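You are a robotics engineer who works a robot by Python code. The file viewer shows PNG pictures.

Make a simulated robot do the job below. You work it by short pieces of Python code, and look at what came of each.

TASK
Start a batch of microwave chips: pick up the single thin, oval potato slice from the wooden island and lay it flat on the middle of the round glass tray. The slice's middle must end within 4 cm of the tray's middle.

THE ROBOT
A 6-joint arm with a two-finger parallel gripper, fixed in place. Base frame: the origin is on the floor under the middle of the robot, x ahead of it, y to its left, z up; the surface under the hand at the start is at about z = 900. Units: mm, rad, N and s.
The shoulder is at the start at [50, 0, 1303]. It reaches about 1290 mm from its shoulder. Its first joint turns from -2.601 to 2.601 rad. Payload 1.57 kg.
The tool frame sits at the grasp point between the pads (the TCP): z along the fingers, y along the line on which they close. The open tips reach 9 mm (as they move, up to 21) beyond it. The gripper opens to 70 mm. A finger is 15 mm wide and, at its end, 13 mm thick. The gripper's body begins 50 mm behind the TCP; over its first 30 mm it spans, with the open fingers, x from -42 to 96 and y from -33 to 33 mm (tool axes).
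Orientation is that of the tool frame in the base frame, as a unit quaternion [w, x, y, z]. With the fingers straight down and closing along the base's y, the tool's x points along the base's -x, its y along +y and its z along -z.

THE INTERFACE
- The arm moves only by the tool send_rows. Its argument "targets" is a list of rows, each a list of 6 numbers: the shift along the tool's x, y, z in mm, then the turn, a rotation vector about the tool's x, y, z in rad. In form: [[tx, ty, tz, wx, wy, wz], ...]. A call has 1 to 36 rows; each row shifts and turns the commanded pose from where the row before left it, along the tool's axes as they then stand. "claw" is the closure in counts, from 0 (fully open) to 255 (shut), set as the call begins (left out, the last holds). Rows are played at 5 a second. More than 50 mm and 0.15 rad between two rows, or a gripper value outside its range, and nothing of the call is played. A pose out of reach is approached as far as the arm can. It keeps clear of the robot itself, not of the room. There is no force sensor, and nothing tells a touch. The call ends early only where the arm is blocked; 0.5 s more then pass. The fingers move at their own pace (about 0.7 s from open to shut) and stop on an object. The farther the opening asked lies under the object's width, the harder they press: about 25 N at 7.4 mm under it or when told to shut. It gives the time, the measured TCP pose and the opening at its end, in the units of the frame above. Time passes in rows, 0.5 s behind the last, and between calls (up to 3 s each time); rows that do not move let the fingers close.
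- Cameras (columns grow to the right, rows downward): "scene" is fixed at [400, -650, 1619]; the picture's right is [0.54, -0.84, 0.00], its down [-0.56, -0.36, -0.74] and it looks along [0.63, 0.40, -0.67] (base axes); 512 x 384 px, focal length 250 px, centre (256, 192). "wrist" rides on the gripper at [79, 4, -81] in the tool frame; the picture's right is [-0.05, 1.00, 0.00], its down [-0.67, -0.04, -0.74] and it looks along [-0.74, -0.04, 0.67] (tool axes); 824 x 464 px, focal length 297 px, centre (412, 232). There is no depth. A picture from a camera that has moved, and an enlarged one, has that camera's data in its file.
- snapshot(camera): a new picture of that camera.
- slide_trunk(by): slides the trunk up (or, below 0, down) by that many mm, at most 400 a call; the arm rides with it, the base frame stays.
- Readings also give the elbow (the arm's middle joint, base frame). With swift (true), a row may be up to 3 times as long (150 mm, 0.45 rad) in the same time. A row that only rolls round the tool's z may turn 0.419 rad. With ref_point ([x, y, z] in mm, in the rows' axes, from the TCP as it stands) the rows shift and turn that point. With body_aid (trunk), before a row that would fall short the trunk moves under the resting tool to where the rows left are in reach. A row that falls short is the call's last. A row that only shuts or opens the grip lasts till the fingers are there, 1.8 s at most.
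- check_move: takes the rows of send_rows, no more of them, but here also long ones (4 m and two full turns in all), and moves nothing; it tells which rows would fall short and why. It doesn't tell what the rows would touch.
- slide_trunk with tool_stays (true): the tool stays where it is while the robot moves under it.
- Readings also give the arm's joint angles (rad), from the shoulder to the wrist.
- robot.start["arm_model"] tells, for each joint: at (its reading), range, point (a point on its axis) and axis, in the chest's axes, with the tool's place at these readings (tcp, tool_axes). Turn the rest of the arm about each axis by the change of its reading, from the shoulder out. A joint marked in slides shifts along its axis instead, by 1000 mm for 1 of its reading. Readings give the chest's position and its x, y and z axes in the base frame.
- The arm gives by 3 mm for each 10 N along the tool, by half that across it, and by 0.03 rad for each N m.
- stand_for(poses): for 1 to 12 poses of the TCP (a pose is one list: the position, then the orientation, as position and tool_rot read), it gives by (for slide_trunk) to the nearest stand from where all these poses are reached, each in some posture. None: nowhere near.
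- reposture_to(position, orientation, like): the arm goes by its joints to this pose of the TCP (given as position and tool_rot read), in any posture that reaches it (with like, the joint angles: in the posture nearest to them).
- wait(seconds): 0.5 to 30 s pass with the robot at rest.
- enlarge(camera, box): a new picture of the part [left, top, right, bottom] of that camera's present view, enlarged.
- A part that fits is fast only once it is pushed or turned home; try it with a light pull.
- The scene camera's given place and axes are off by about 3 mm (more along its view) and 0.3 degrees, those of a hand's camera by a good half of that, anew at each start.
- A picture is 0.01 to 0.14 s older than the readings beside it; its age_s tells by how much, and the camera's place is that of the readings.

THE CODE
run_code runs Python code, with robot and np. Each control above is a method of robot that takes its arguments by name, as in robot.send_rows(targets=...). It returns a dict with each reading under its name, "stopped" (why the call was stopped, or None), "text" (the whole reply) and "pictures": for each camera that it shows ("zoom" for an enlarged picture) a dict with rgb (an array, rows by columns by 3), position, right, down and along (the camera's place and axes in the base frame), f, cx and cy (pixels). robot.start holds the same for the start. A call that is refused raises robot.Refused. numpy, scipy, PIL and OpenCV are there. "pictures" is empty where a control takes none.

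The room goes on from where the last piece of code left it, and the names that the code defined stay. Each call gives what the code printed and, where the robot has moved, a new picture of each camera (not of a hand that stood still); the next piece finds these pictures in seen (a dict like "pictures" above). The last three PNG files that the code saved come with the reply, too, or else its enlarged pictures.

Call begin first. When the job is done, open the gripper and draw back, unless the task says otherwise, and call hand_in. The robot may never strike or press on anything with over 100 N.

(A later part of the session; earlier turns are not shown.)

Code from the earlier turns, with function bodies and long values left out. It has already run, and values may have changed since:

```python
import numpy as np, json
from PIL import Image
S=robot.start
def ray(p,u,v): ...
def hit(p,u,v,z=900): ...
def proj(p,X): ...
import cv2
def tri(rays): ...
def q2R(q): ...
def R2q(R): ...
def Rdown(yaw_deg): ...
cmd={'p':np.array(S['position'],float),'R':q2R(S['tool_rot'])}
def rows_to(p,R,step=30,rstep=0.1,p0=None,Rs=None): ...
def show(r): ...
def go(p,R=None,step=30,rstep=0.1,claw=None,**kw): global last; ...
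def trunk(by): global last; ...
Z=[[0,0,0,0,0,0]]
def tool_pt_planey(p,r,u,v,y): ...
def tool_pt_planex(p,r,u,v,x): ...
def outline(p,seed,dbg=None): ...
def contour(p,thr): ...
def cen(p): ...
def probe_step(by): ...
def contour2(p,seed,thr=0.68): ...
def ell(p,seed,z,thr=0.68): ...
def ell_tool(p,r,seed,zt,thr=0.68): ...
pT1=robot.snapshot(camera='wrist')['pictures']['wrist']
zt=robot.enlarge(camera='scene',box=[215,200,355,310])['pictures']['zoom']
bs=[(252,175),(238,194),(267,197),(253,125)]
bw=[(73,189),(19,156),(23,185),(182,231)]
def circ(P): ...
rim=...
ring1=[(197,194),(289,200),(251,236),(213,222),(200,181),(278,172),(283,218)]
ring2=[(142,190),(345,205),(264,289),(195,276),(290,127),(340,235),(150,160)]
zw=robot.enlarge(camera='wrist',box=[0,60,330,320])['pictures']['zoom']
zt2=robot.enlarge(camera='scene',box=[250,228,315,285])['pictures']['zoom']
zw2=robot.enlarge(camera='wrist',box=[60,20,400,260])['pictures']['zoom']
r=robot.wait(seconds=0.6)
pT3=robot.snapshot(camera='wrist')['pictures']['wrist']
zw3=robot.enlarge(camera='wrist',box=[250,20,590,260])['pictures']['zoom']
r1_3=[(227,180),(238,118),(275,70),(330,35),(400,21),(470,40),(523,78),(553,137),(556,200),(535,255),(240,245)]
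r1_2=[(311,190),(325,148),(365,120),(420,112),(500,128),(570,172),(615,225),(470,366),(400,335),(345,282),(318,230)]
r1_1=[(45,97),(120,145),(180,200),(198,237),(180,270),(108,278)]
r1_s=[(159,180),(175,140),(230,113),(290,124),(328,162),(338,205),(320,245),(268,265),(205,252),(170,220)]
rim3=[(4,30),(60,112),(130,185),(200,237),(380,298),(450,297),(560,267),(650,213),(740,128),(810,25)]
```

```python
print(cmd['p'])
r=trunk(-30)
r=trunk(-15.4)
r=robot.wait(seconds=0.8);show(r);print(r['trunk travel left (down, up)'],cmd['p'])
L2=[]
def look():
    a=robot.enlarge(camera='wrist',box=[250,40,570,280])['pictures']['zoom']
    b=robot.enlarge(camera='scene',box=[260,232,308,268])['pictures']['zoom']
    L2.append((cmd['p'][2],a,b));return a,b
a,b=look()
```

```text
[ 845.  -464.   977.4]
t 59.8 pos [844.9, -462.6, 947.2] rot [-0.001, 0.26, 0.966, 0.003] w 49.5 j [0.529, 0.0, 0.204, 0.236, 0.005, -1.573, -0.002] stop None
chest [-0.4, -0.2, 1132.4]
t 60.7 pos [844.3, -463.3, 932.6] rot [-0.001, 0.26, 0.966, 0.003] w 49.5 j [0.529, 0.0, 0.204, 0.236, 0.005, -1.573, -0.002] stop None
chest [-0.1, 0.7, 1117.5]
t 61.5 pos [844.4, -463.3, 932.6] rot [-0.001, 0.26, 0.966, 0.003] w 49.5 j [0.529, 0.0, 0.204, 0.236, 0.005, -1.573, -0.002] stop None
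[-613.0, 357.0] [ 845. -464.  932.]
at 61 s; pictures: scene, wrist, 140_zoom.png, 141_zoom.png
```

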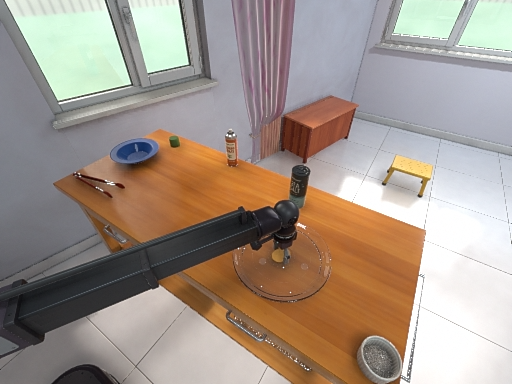

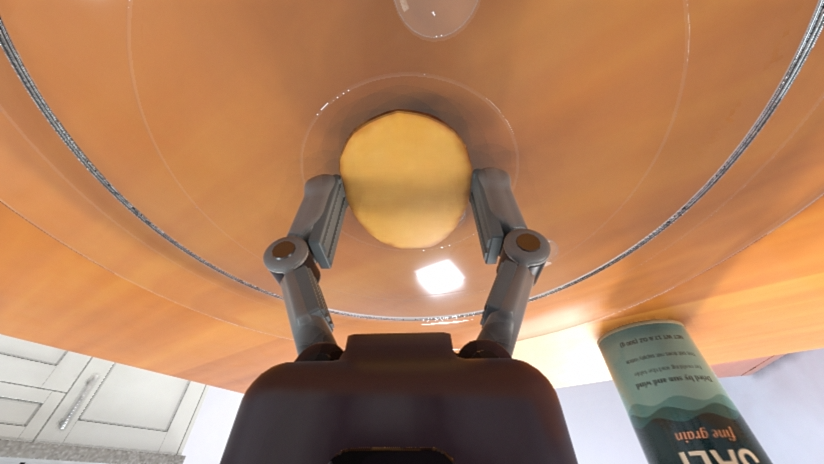

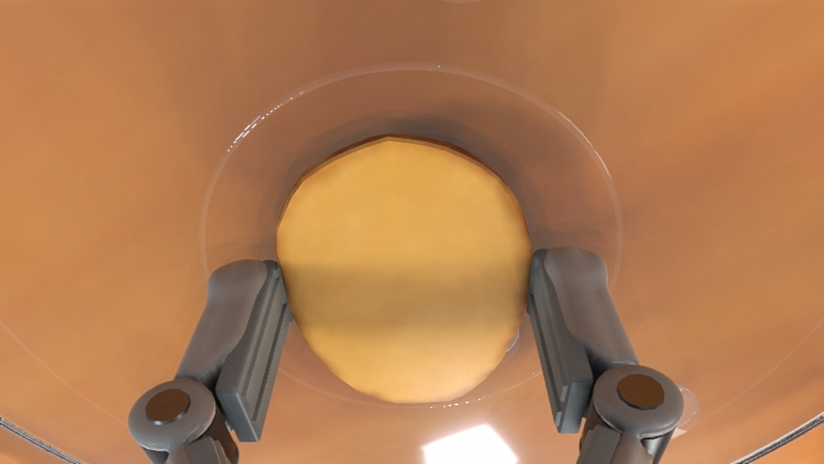

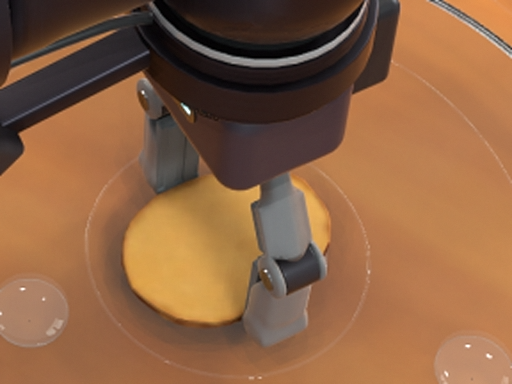

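```python
ring=[(201,228),(208,185),(232,147),(275,105),(340,75),(420,65),(500,82),(565,117),(608,170),(621,225),(445,407)]
def ring_tool(p,r,pts,zt):
    R=q2R(r['tool_rot']);T=np.array(r['position']);P=[]
    for u,v in pts:
        o,d=ray(p,u,v);o=R.inv().apply(o-T);d=R.inv().apply(d);P.append((o+d*(zt-o[2])/d[2]))
    return circ(P)
for ztt in (16,18,20,22,24): print(ztt,ring_tool(a,r,ring,ztt))
def can_pic(): return robot.enlarge(camera='wrist',box=[590,300,770,440])['pictures']['zoom']['rgb']
def shift(A,B):
    A=cv2.cvtColor(A,cv2.COLOR_RGB2GRAY).astype(np.float32);B=cv2.cvtColor(B,cv2.COLOR_RGB2GRAY).astype(np.float32)
    t=A[60:260,230:480];m=cv2.matchTemplate(B,t,cv2.TM_CCOEFF_NORMED);_,s,_,l=cv2.minMaxLoc(m)
    x,y=l;dy=(m[y-1,x]-m[y+1,x])/(2*(m[y-1,x]-2*m[y,x]+m[y+1,x]))
    return x-230,round(float(y+dy-60),2),round(s,3)
c0=can_pic();cprev=c0
def step2(by):
    global cprev
    r=robot.slide_trunk(by=float(by));cmd['p']=cmd['p']+np.array([0,0,by])
    r=robot.wait(seconds=0.8);c=can_pic();s=shift(cprev,c);cprev=c
    print('cmd %.1f'%cmd['p'][2],s,shift(c0,c),r['position'],r['grip_width'],r['joint angles'],r['stopped']);return r,s
for i in range(3):
    r,s=step2(-1.5)
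    if abs(r['grip_width']-49.5)>0.3: break
a,b=look()
```

```text
16 [ 1.07 -0.06 43.13  0.19]
18 [-0.57 -0.17 44.04  0.19]
20 [-2.22 -0.27 44.96  0.2 ]
22 [-3.86 -0.37 45.87  0.2 ]
24 [-5.5  -0.48 46.78  0.2 ]
cmd 930.5 (3, 4.83, 0.987) (3, 4.83, 0.987) [844.6, -463.3, 929.8] 49.5 [0.529, 0.0, 0.204, 0.236, 0.005, -1.573, -0.002] None
cmd 929.0 (4, 7.59, 0.973) (7, 12.36, 0.95) [844.3, -463.2, 928.2] 49.5 [0.529, 0.0, 0.204, 0.236, 0.005, -1.573, -0.002] None
cmd 927.5 (3, 5.05, 0.987) (10, 17.33, 0.924) [844.8, -463.4, 927.9] 49.5 [0.529, 0.0, 0.204, 0.236, 0.005, -1.573, -0.002] None
at 66 s; pictures: scene, wrist, 152_zoom.png, 153_zoom.png, 154_zoom.png
```

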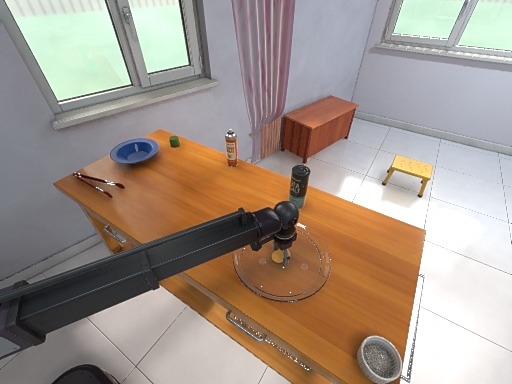

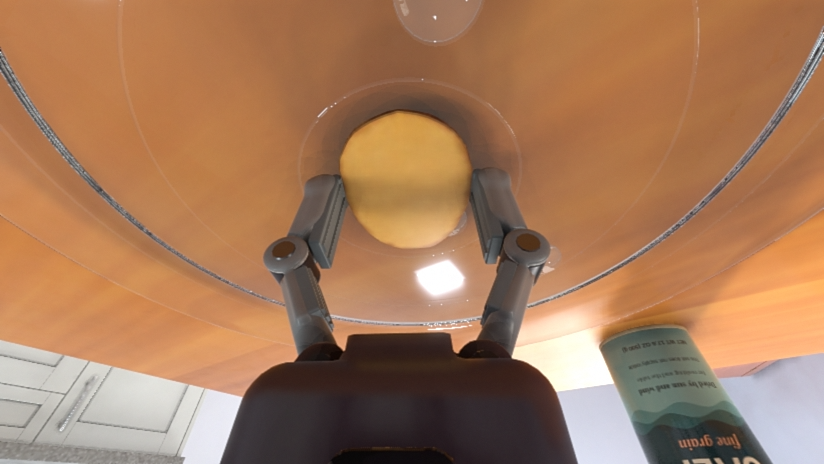

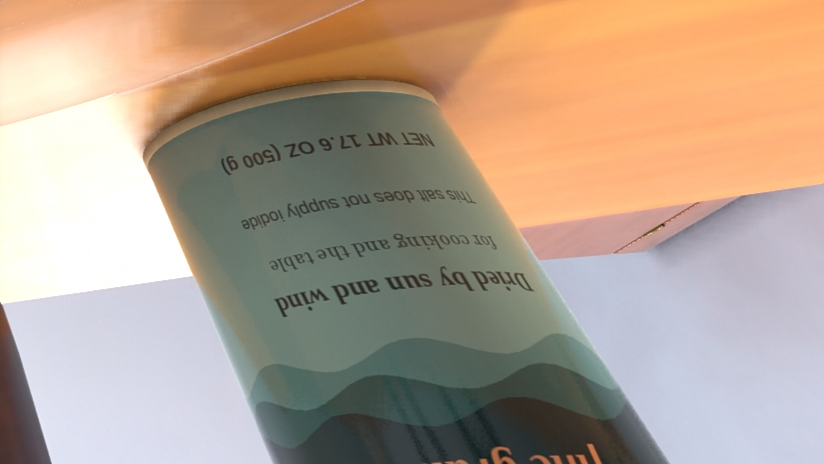

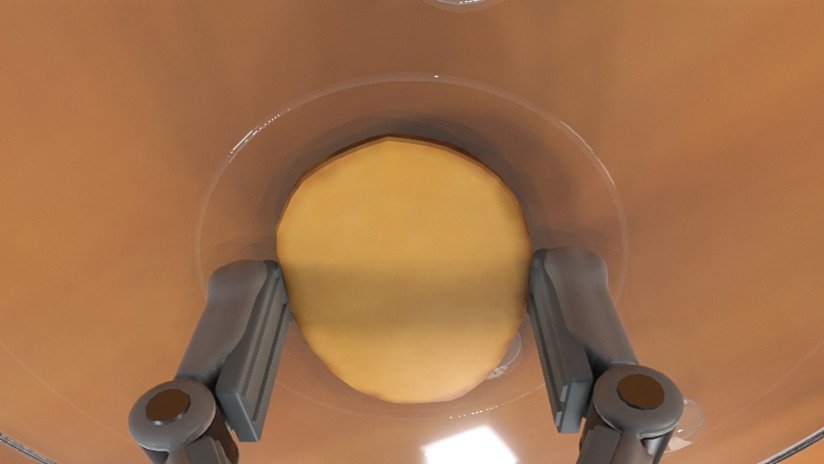

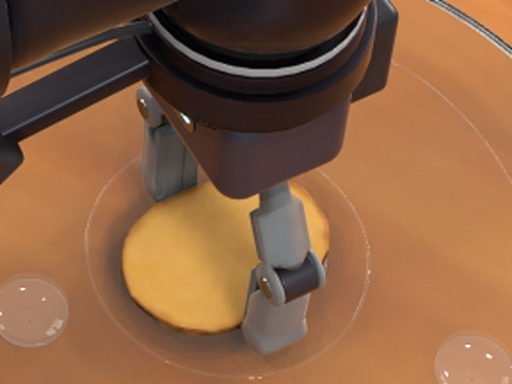

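```python
for i in range(3):
    r,s=step2(-1.5)
    if abs(r['grip_width']-49.5)>0.3 or s[1]<3.5: break
a,b=look()
```

```text
cmd 926.0 (1, 5.48, 0.97) (10, 22.02, 0.906) [844.7, -463.2, 926.1] 49.5 [0.527, 0.0, 0.204, 0.236, 0.0, -1.569, -0.002] None
cmd 924.5 (0, -1.03, 0.994) (10, 21.05, 0.909) [844.6, -463.2, 925.8] 50.7 [0.527, 0.0, 0.204, 0.236, 0.002, -1.569, -0.002] None
at 69 s; pictures: scene, wrist, 161_zoom.png, 162_zoom.png, 163_zoom.png
```

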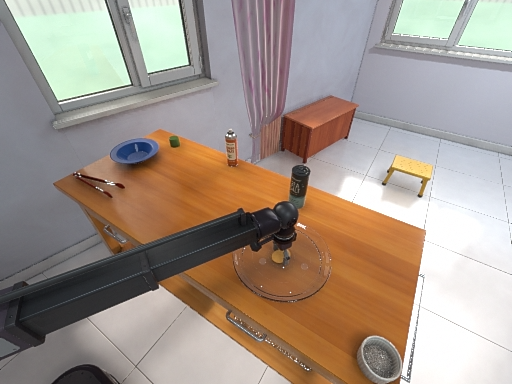

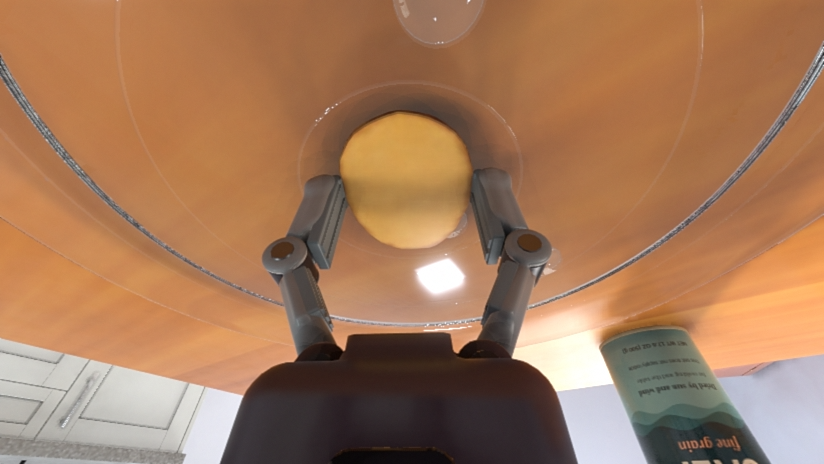

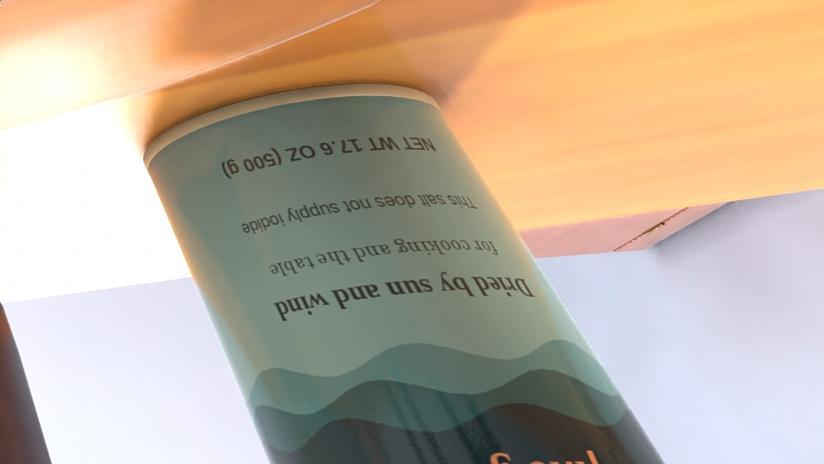

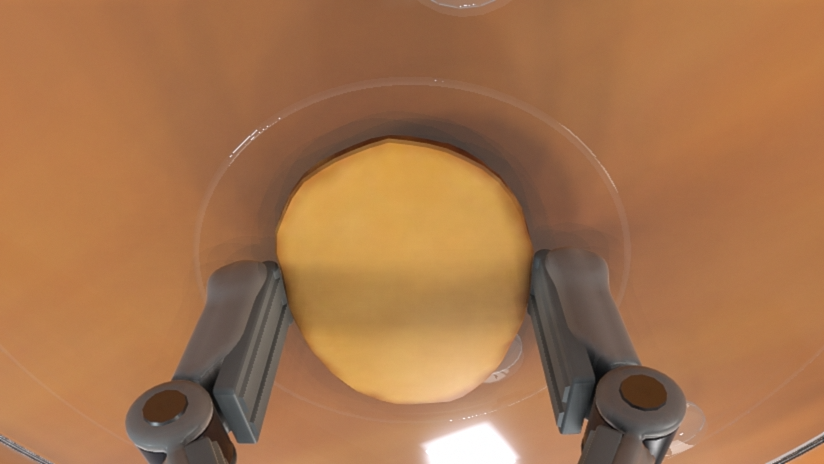

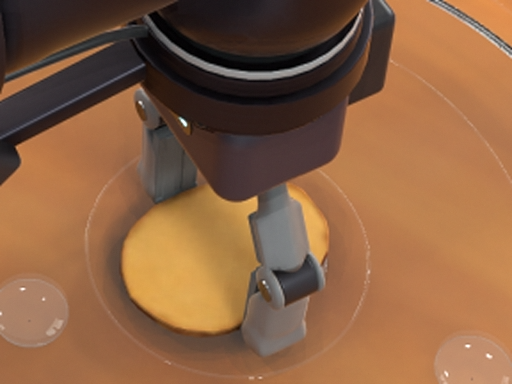

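```python
r=robot.send_rows(targets=Z*4,claw=45);show(r)
r=robot.send_rows(targets=Z*4,claw=0);show(r)
a,b=look()
```

```text
t 70.7 pos [843.8, -462.9, 924.2] rot [0.001, 0.259, 0.966, 0.0] w 57.5 j [0.529, 0.0, 0.204, 0.234, 0.0, -1.569, -0.003] stop None
t 71.9 pos [843.8, -462.9, 924.2] rot [0.001, 0.259, 0.966, 0.0] w 69.7 j [0.529, 0.0, 0.204, 0.234, 0.0, -1.569, -0.003] stop None
at 72 s; pictures: scene, wrist, 167_zoom.png, 168_zoom.png
```

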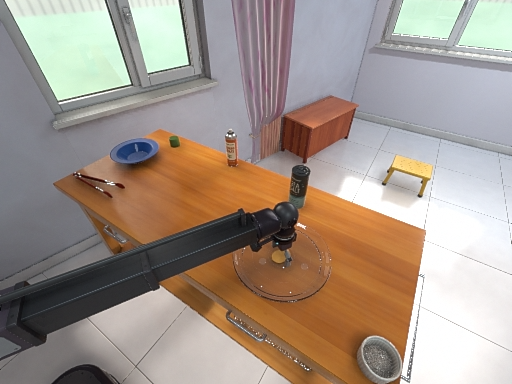

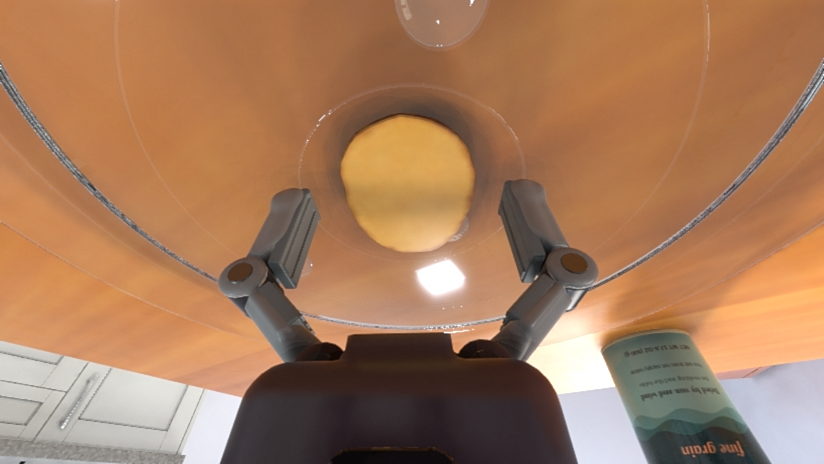

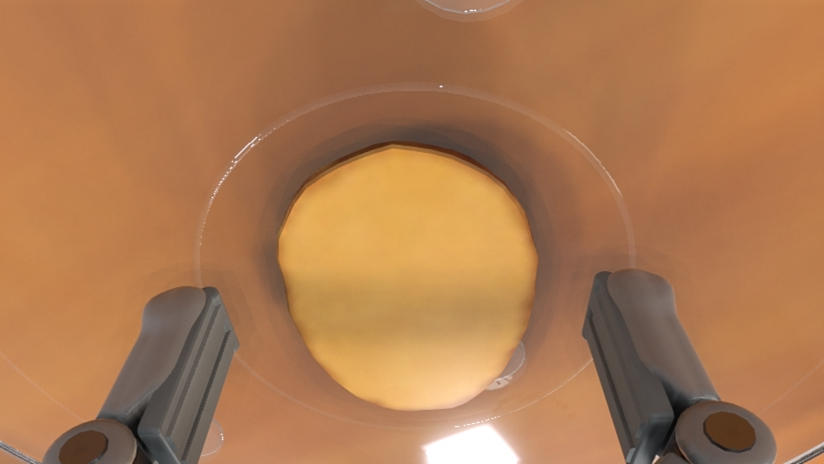

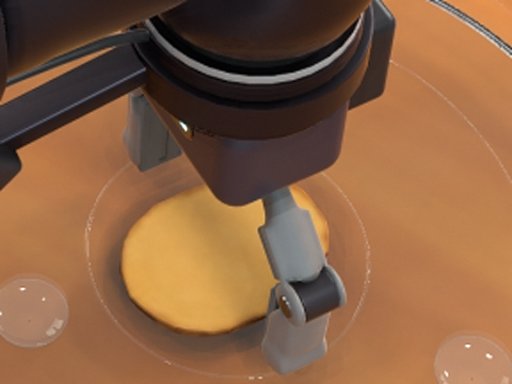

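```python
r=trunk(40)
r=trunk(150)
r=go([720,-200,cmd['p'][2]],Rdown(-17),step=25)
r=robot.wait(seconds=3);show(r)
zf1=robot.enlarge(camera='scene',box=[215,200,355,310])['pictures']['zoom']
zf2=robot.enlarge(camera='scene',box=[250,228,315,285])['pictures']['zoom']
u,v=proj(zf2,[844,-464,912]);print(u,v)
print('slice',ell(zf2,(u,v),913,0.68),'rim',circ([hit(zf1,u,v,921) for u,v in rim]))
now=robot.snapshot(camera='scene')['pictures']['scene']['rgb']
Image.fromarray(np.hstack([S['pictures']['scene']['rgb'],now])).save('cmp.png')
Image.fromarray(zf1['rgb']).save('final1.png');Image.fromarray(zf2['rgb']).save('final2.png')
```

```text
t 73.0 pos [844.7, -463.0, 964.3] rot [0.0, 0.259, 0.966, 0.0] w 69.7 j [0.529, 0.0, 0.204, 0.234, 0.0, -1.569, -0.003] stop None
chest [-0.3, 0.1, 1149.7]
t 75.2 pos [843.6, -463.4, 1115.0] rot [0.0, 0.259, 0.966, 0.0] w 69.7 j [0.529, 0.0, 0.204, 0.234, 0.0, -1.569, -0.003] stop None
chest [1.1, -0.2, 1300.8]
t 78.1 pos [720.8, -197.8, 1113.6] rot [-0.001, 0.149, 0.989, 0.001] w 69.7 j [0.286, 0.0, 0.096, 0.124, 0.002, -1.573, 0.012] stop None
t 81.1 pos [721.0, -198.3, 1113.6] rot [-0.001, 0.149, 0.989, 0.001] w 69.7 j [0.288, 0.0, 0.096, 0.124, 0.002, -1.573, 0.012] stop None
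249.00751136412396 183.8285165754636
slice [ 842.24 -463.54   49.83   68.39   64.55] rim [ 843.67 -464.16  159.58    0.64]
at 81 s; pictures: scene, wrist, cmp.png, final1.png, final2.png
```

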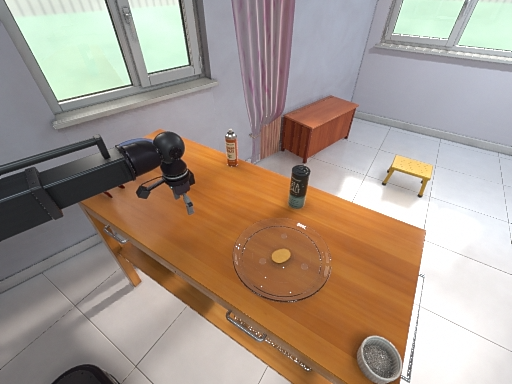

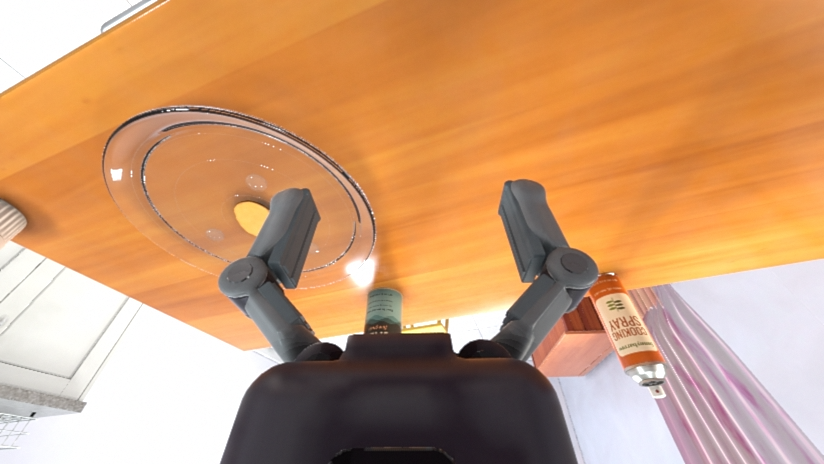

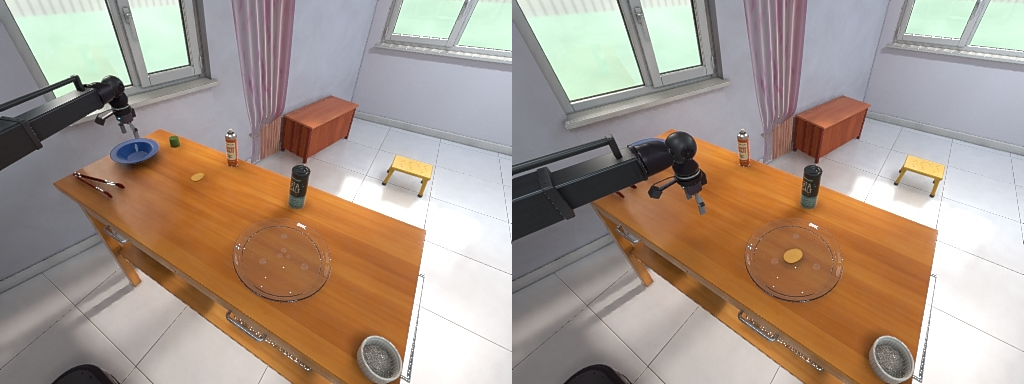

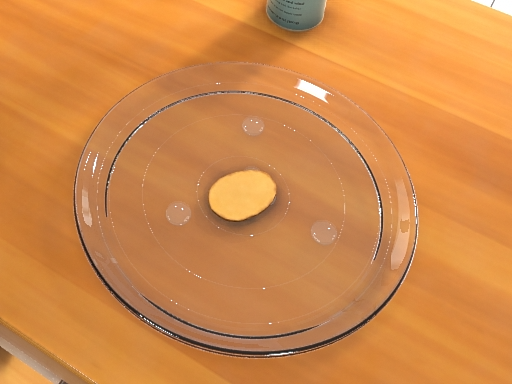

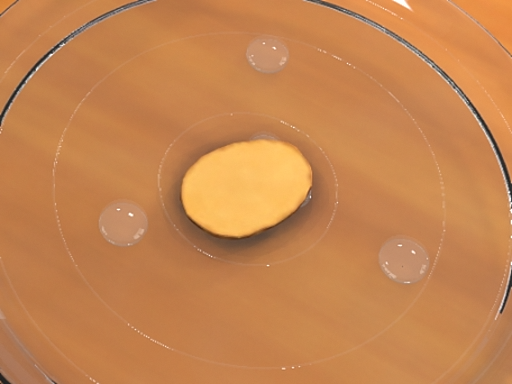

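Request:
hand_in()

```text
Handed in.
```

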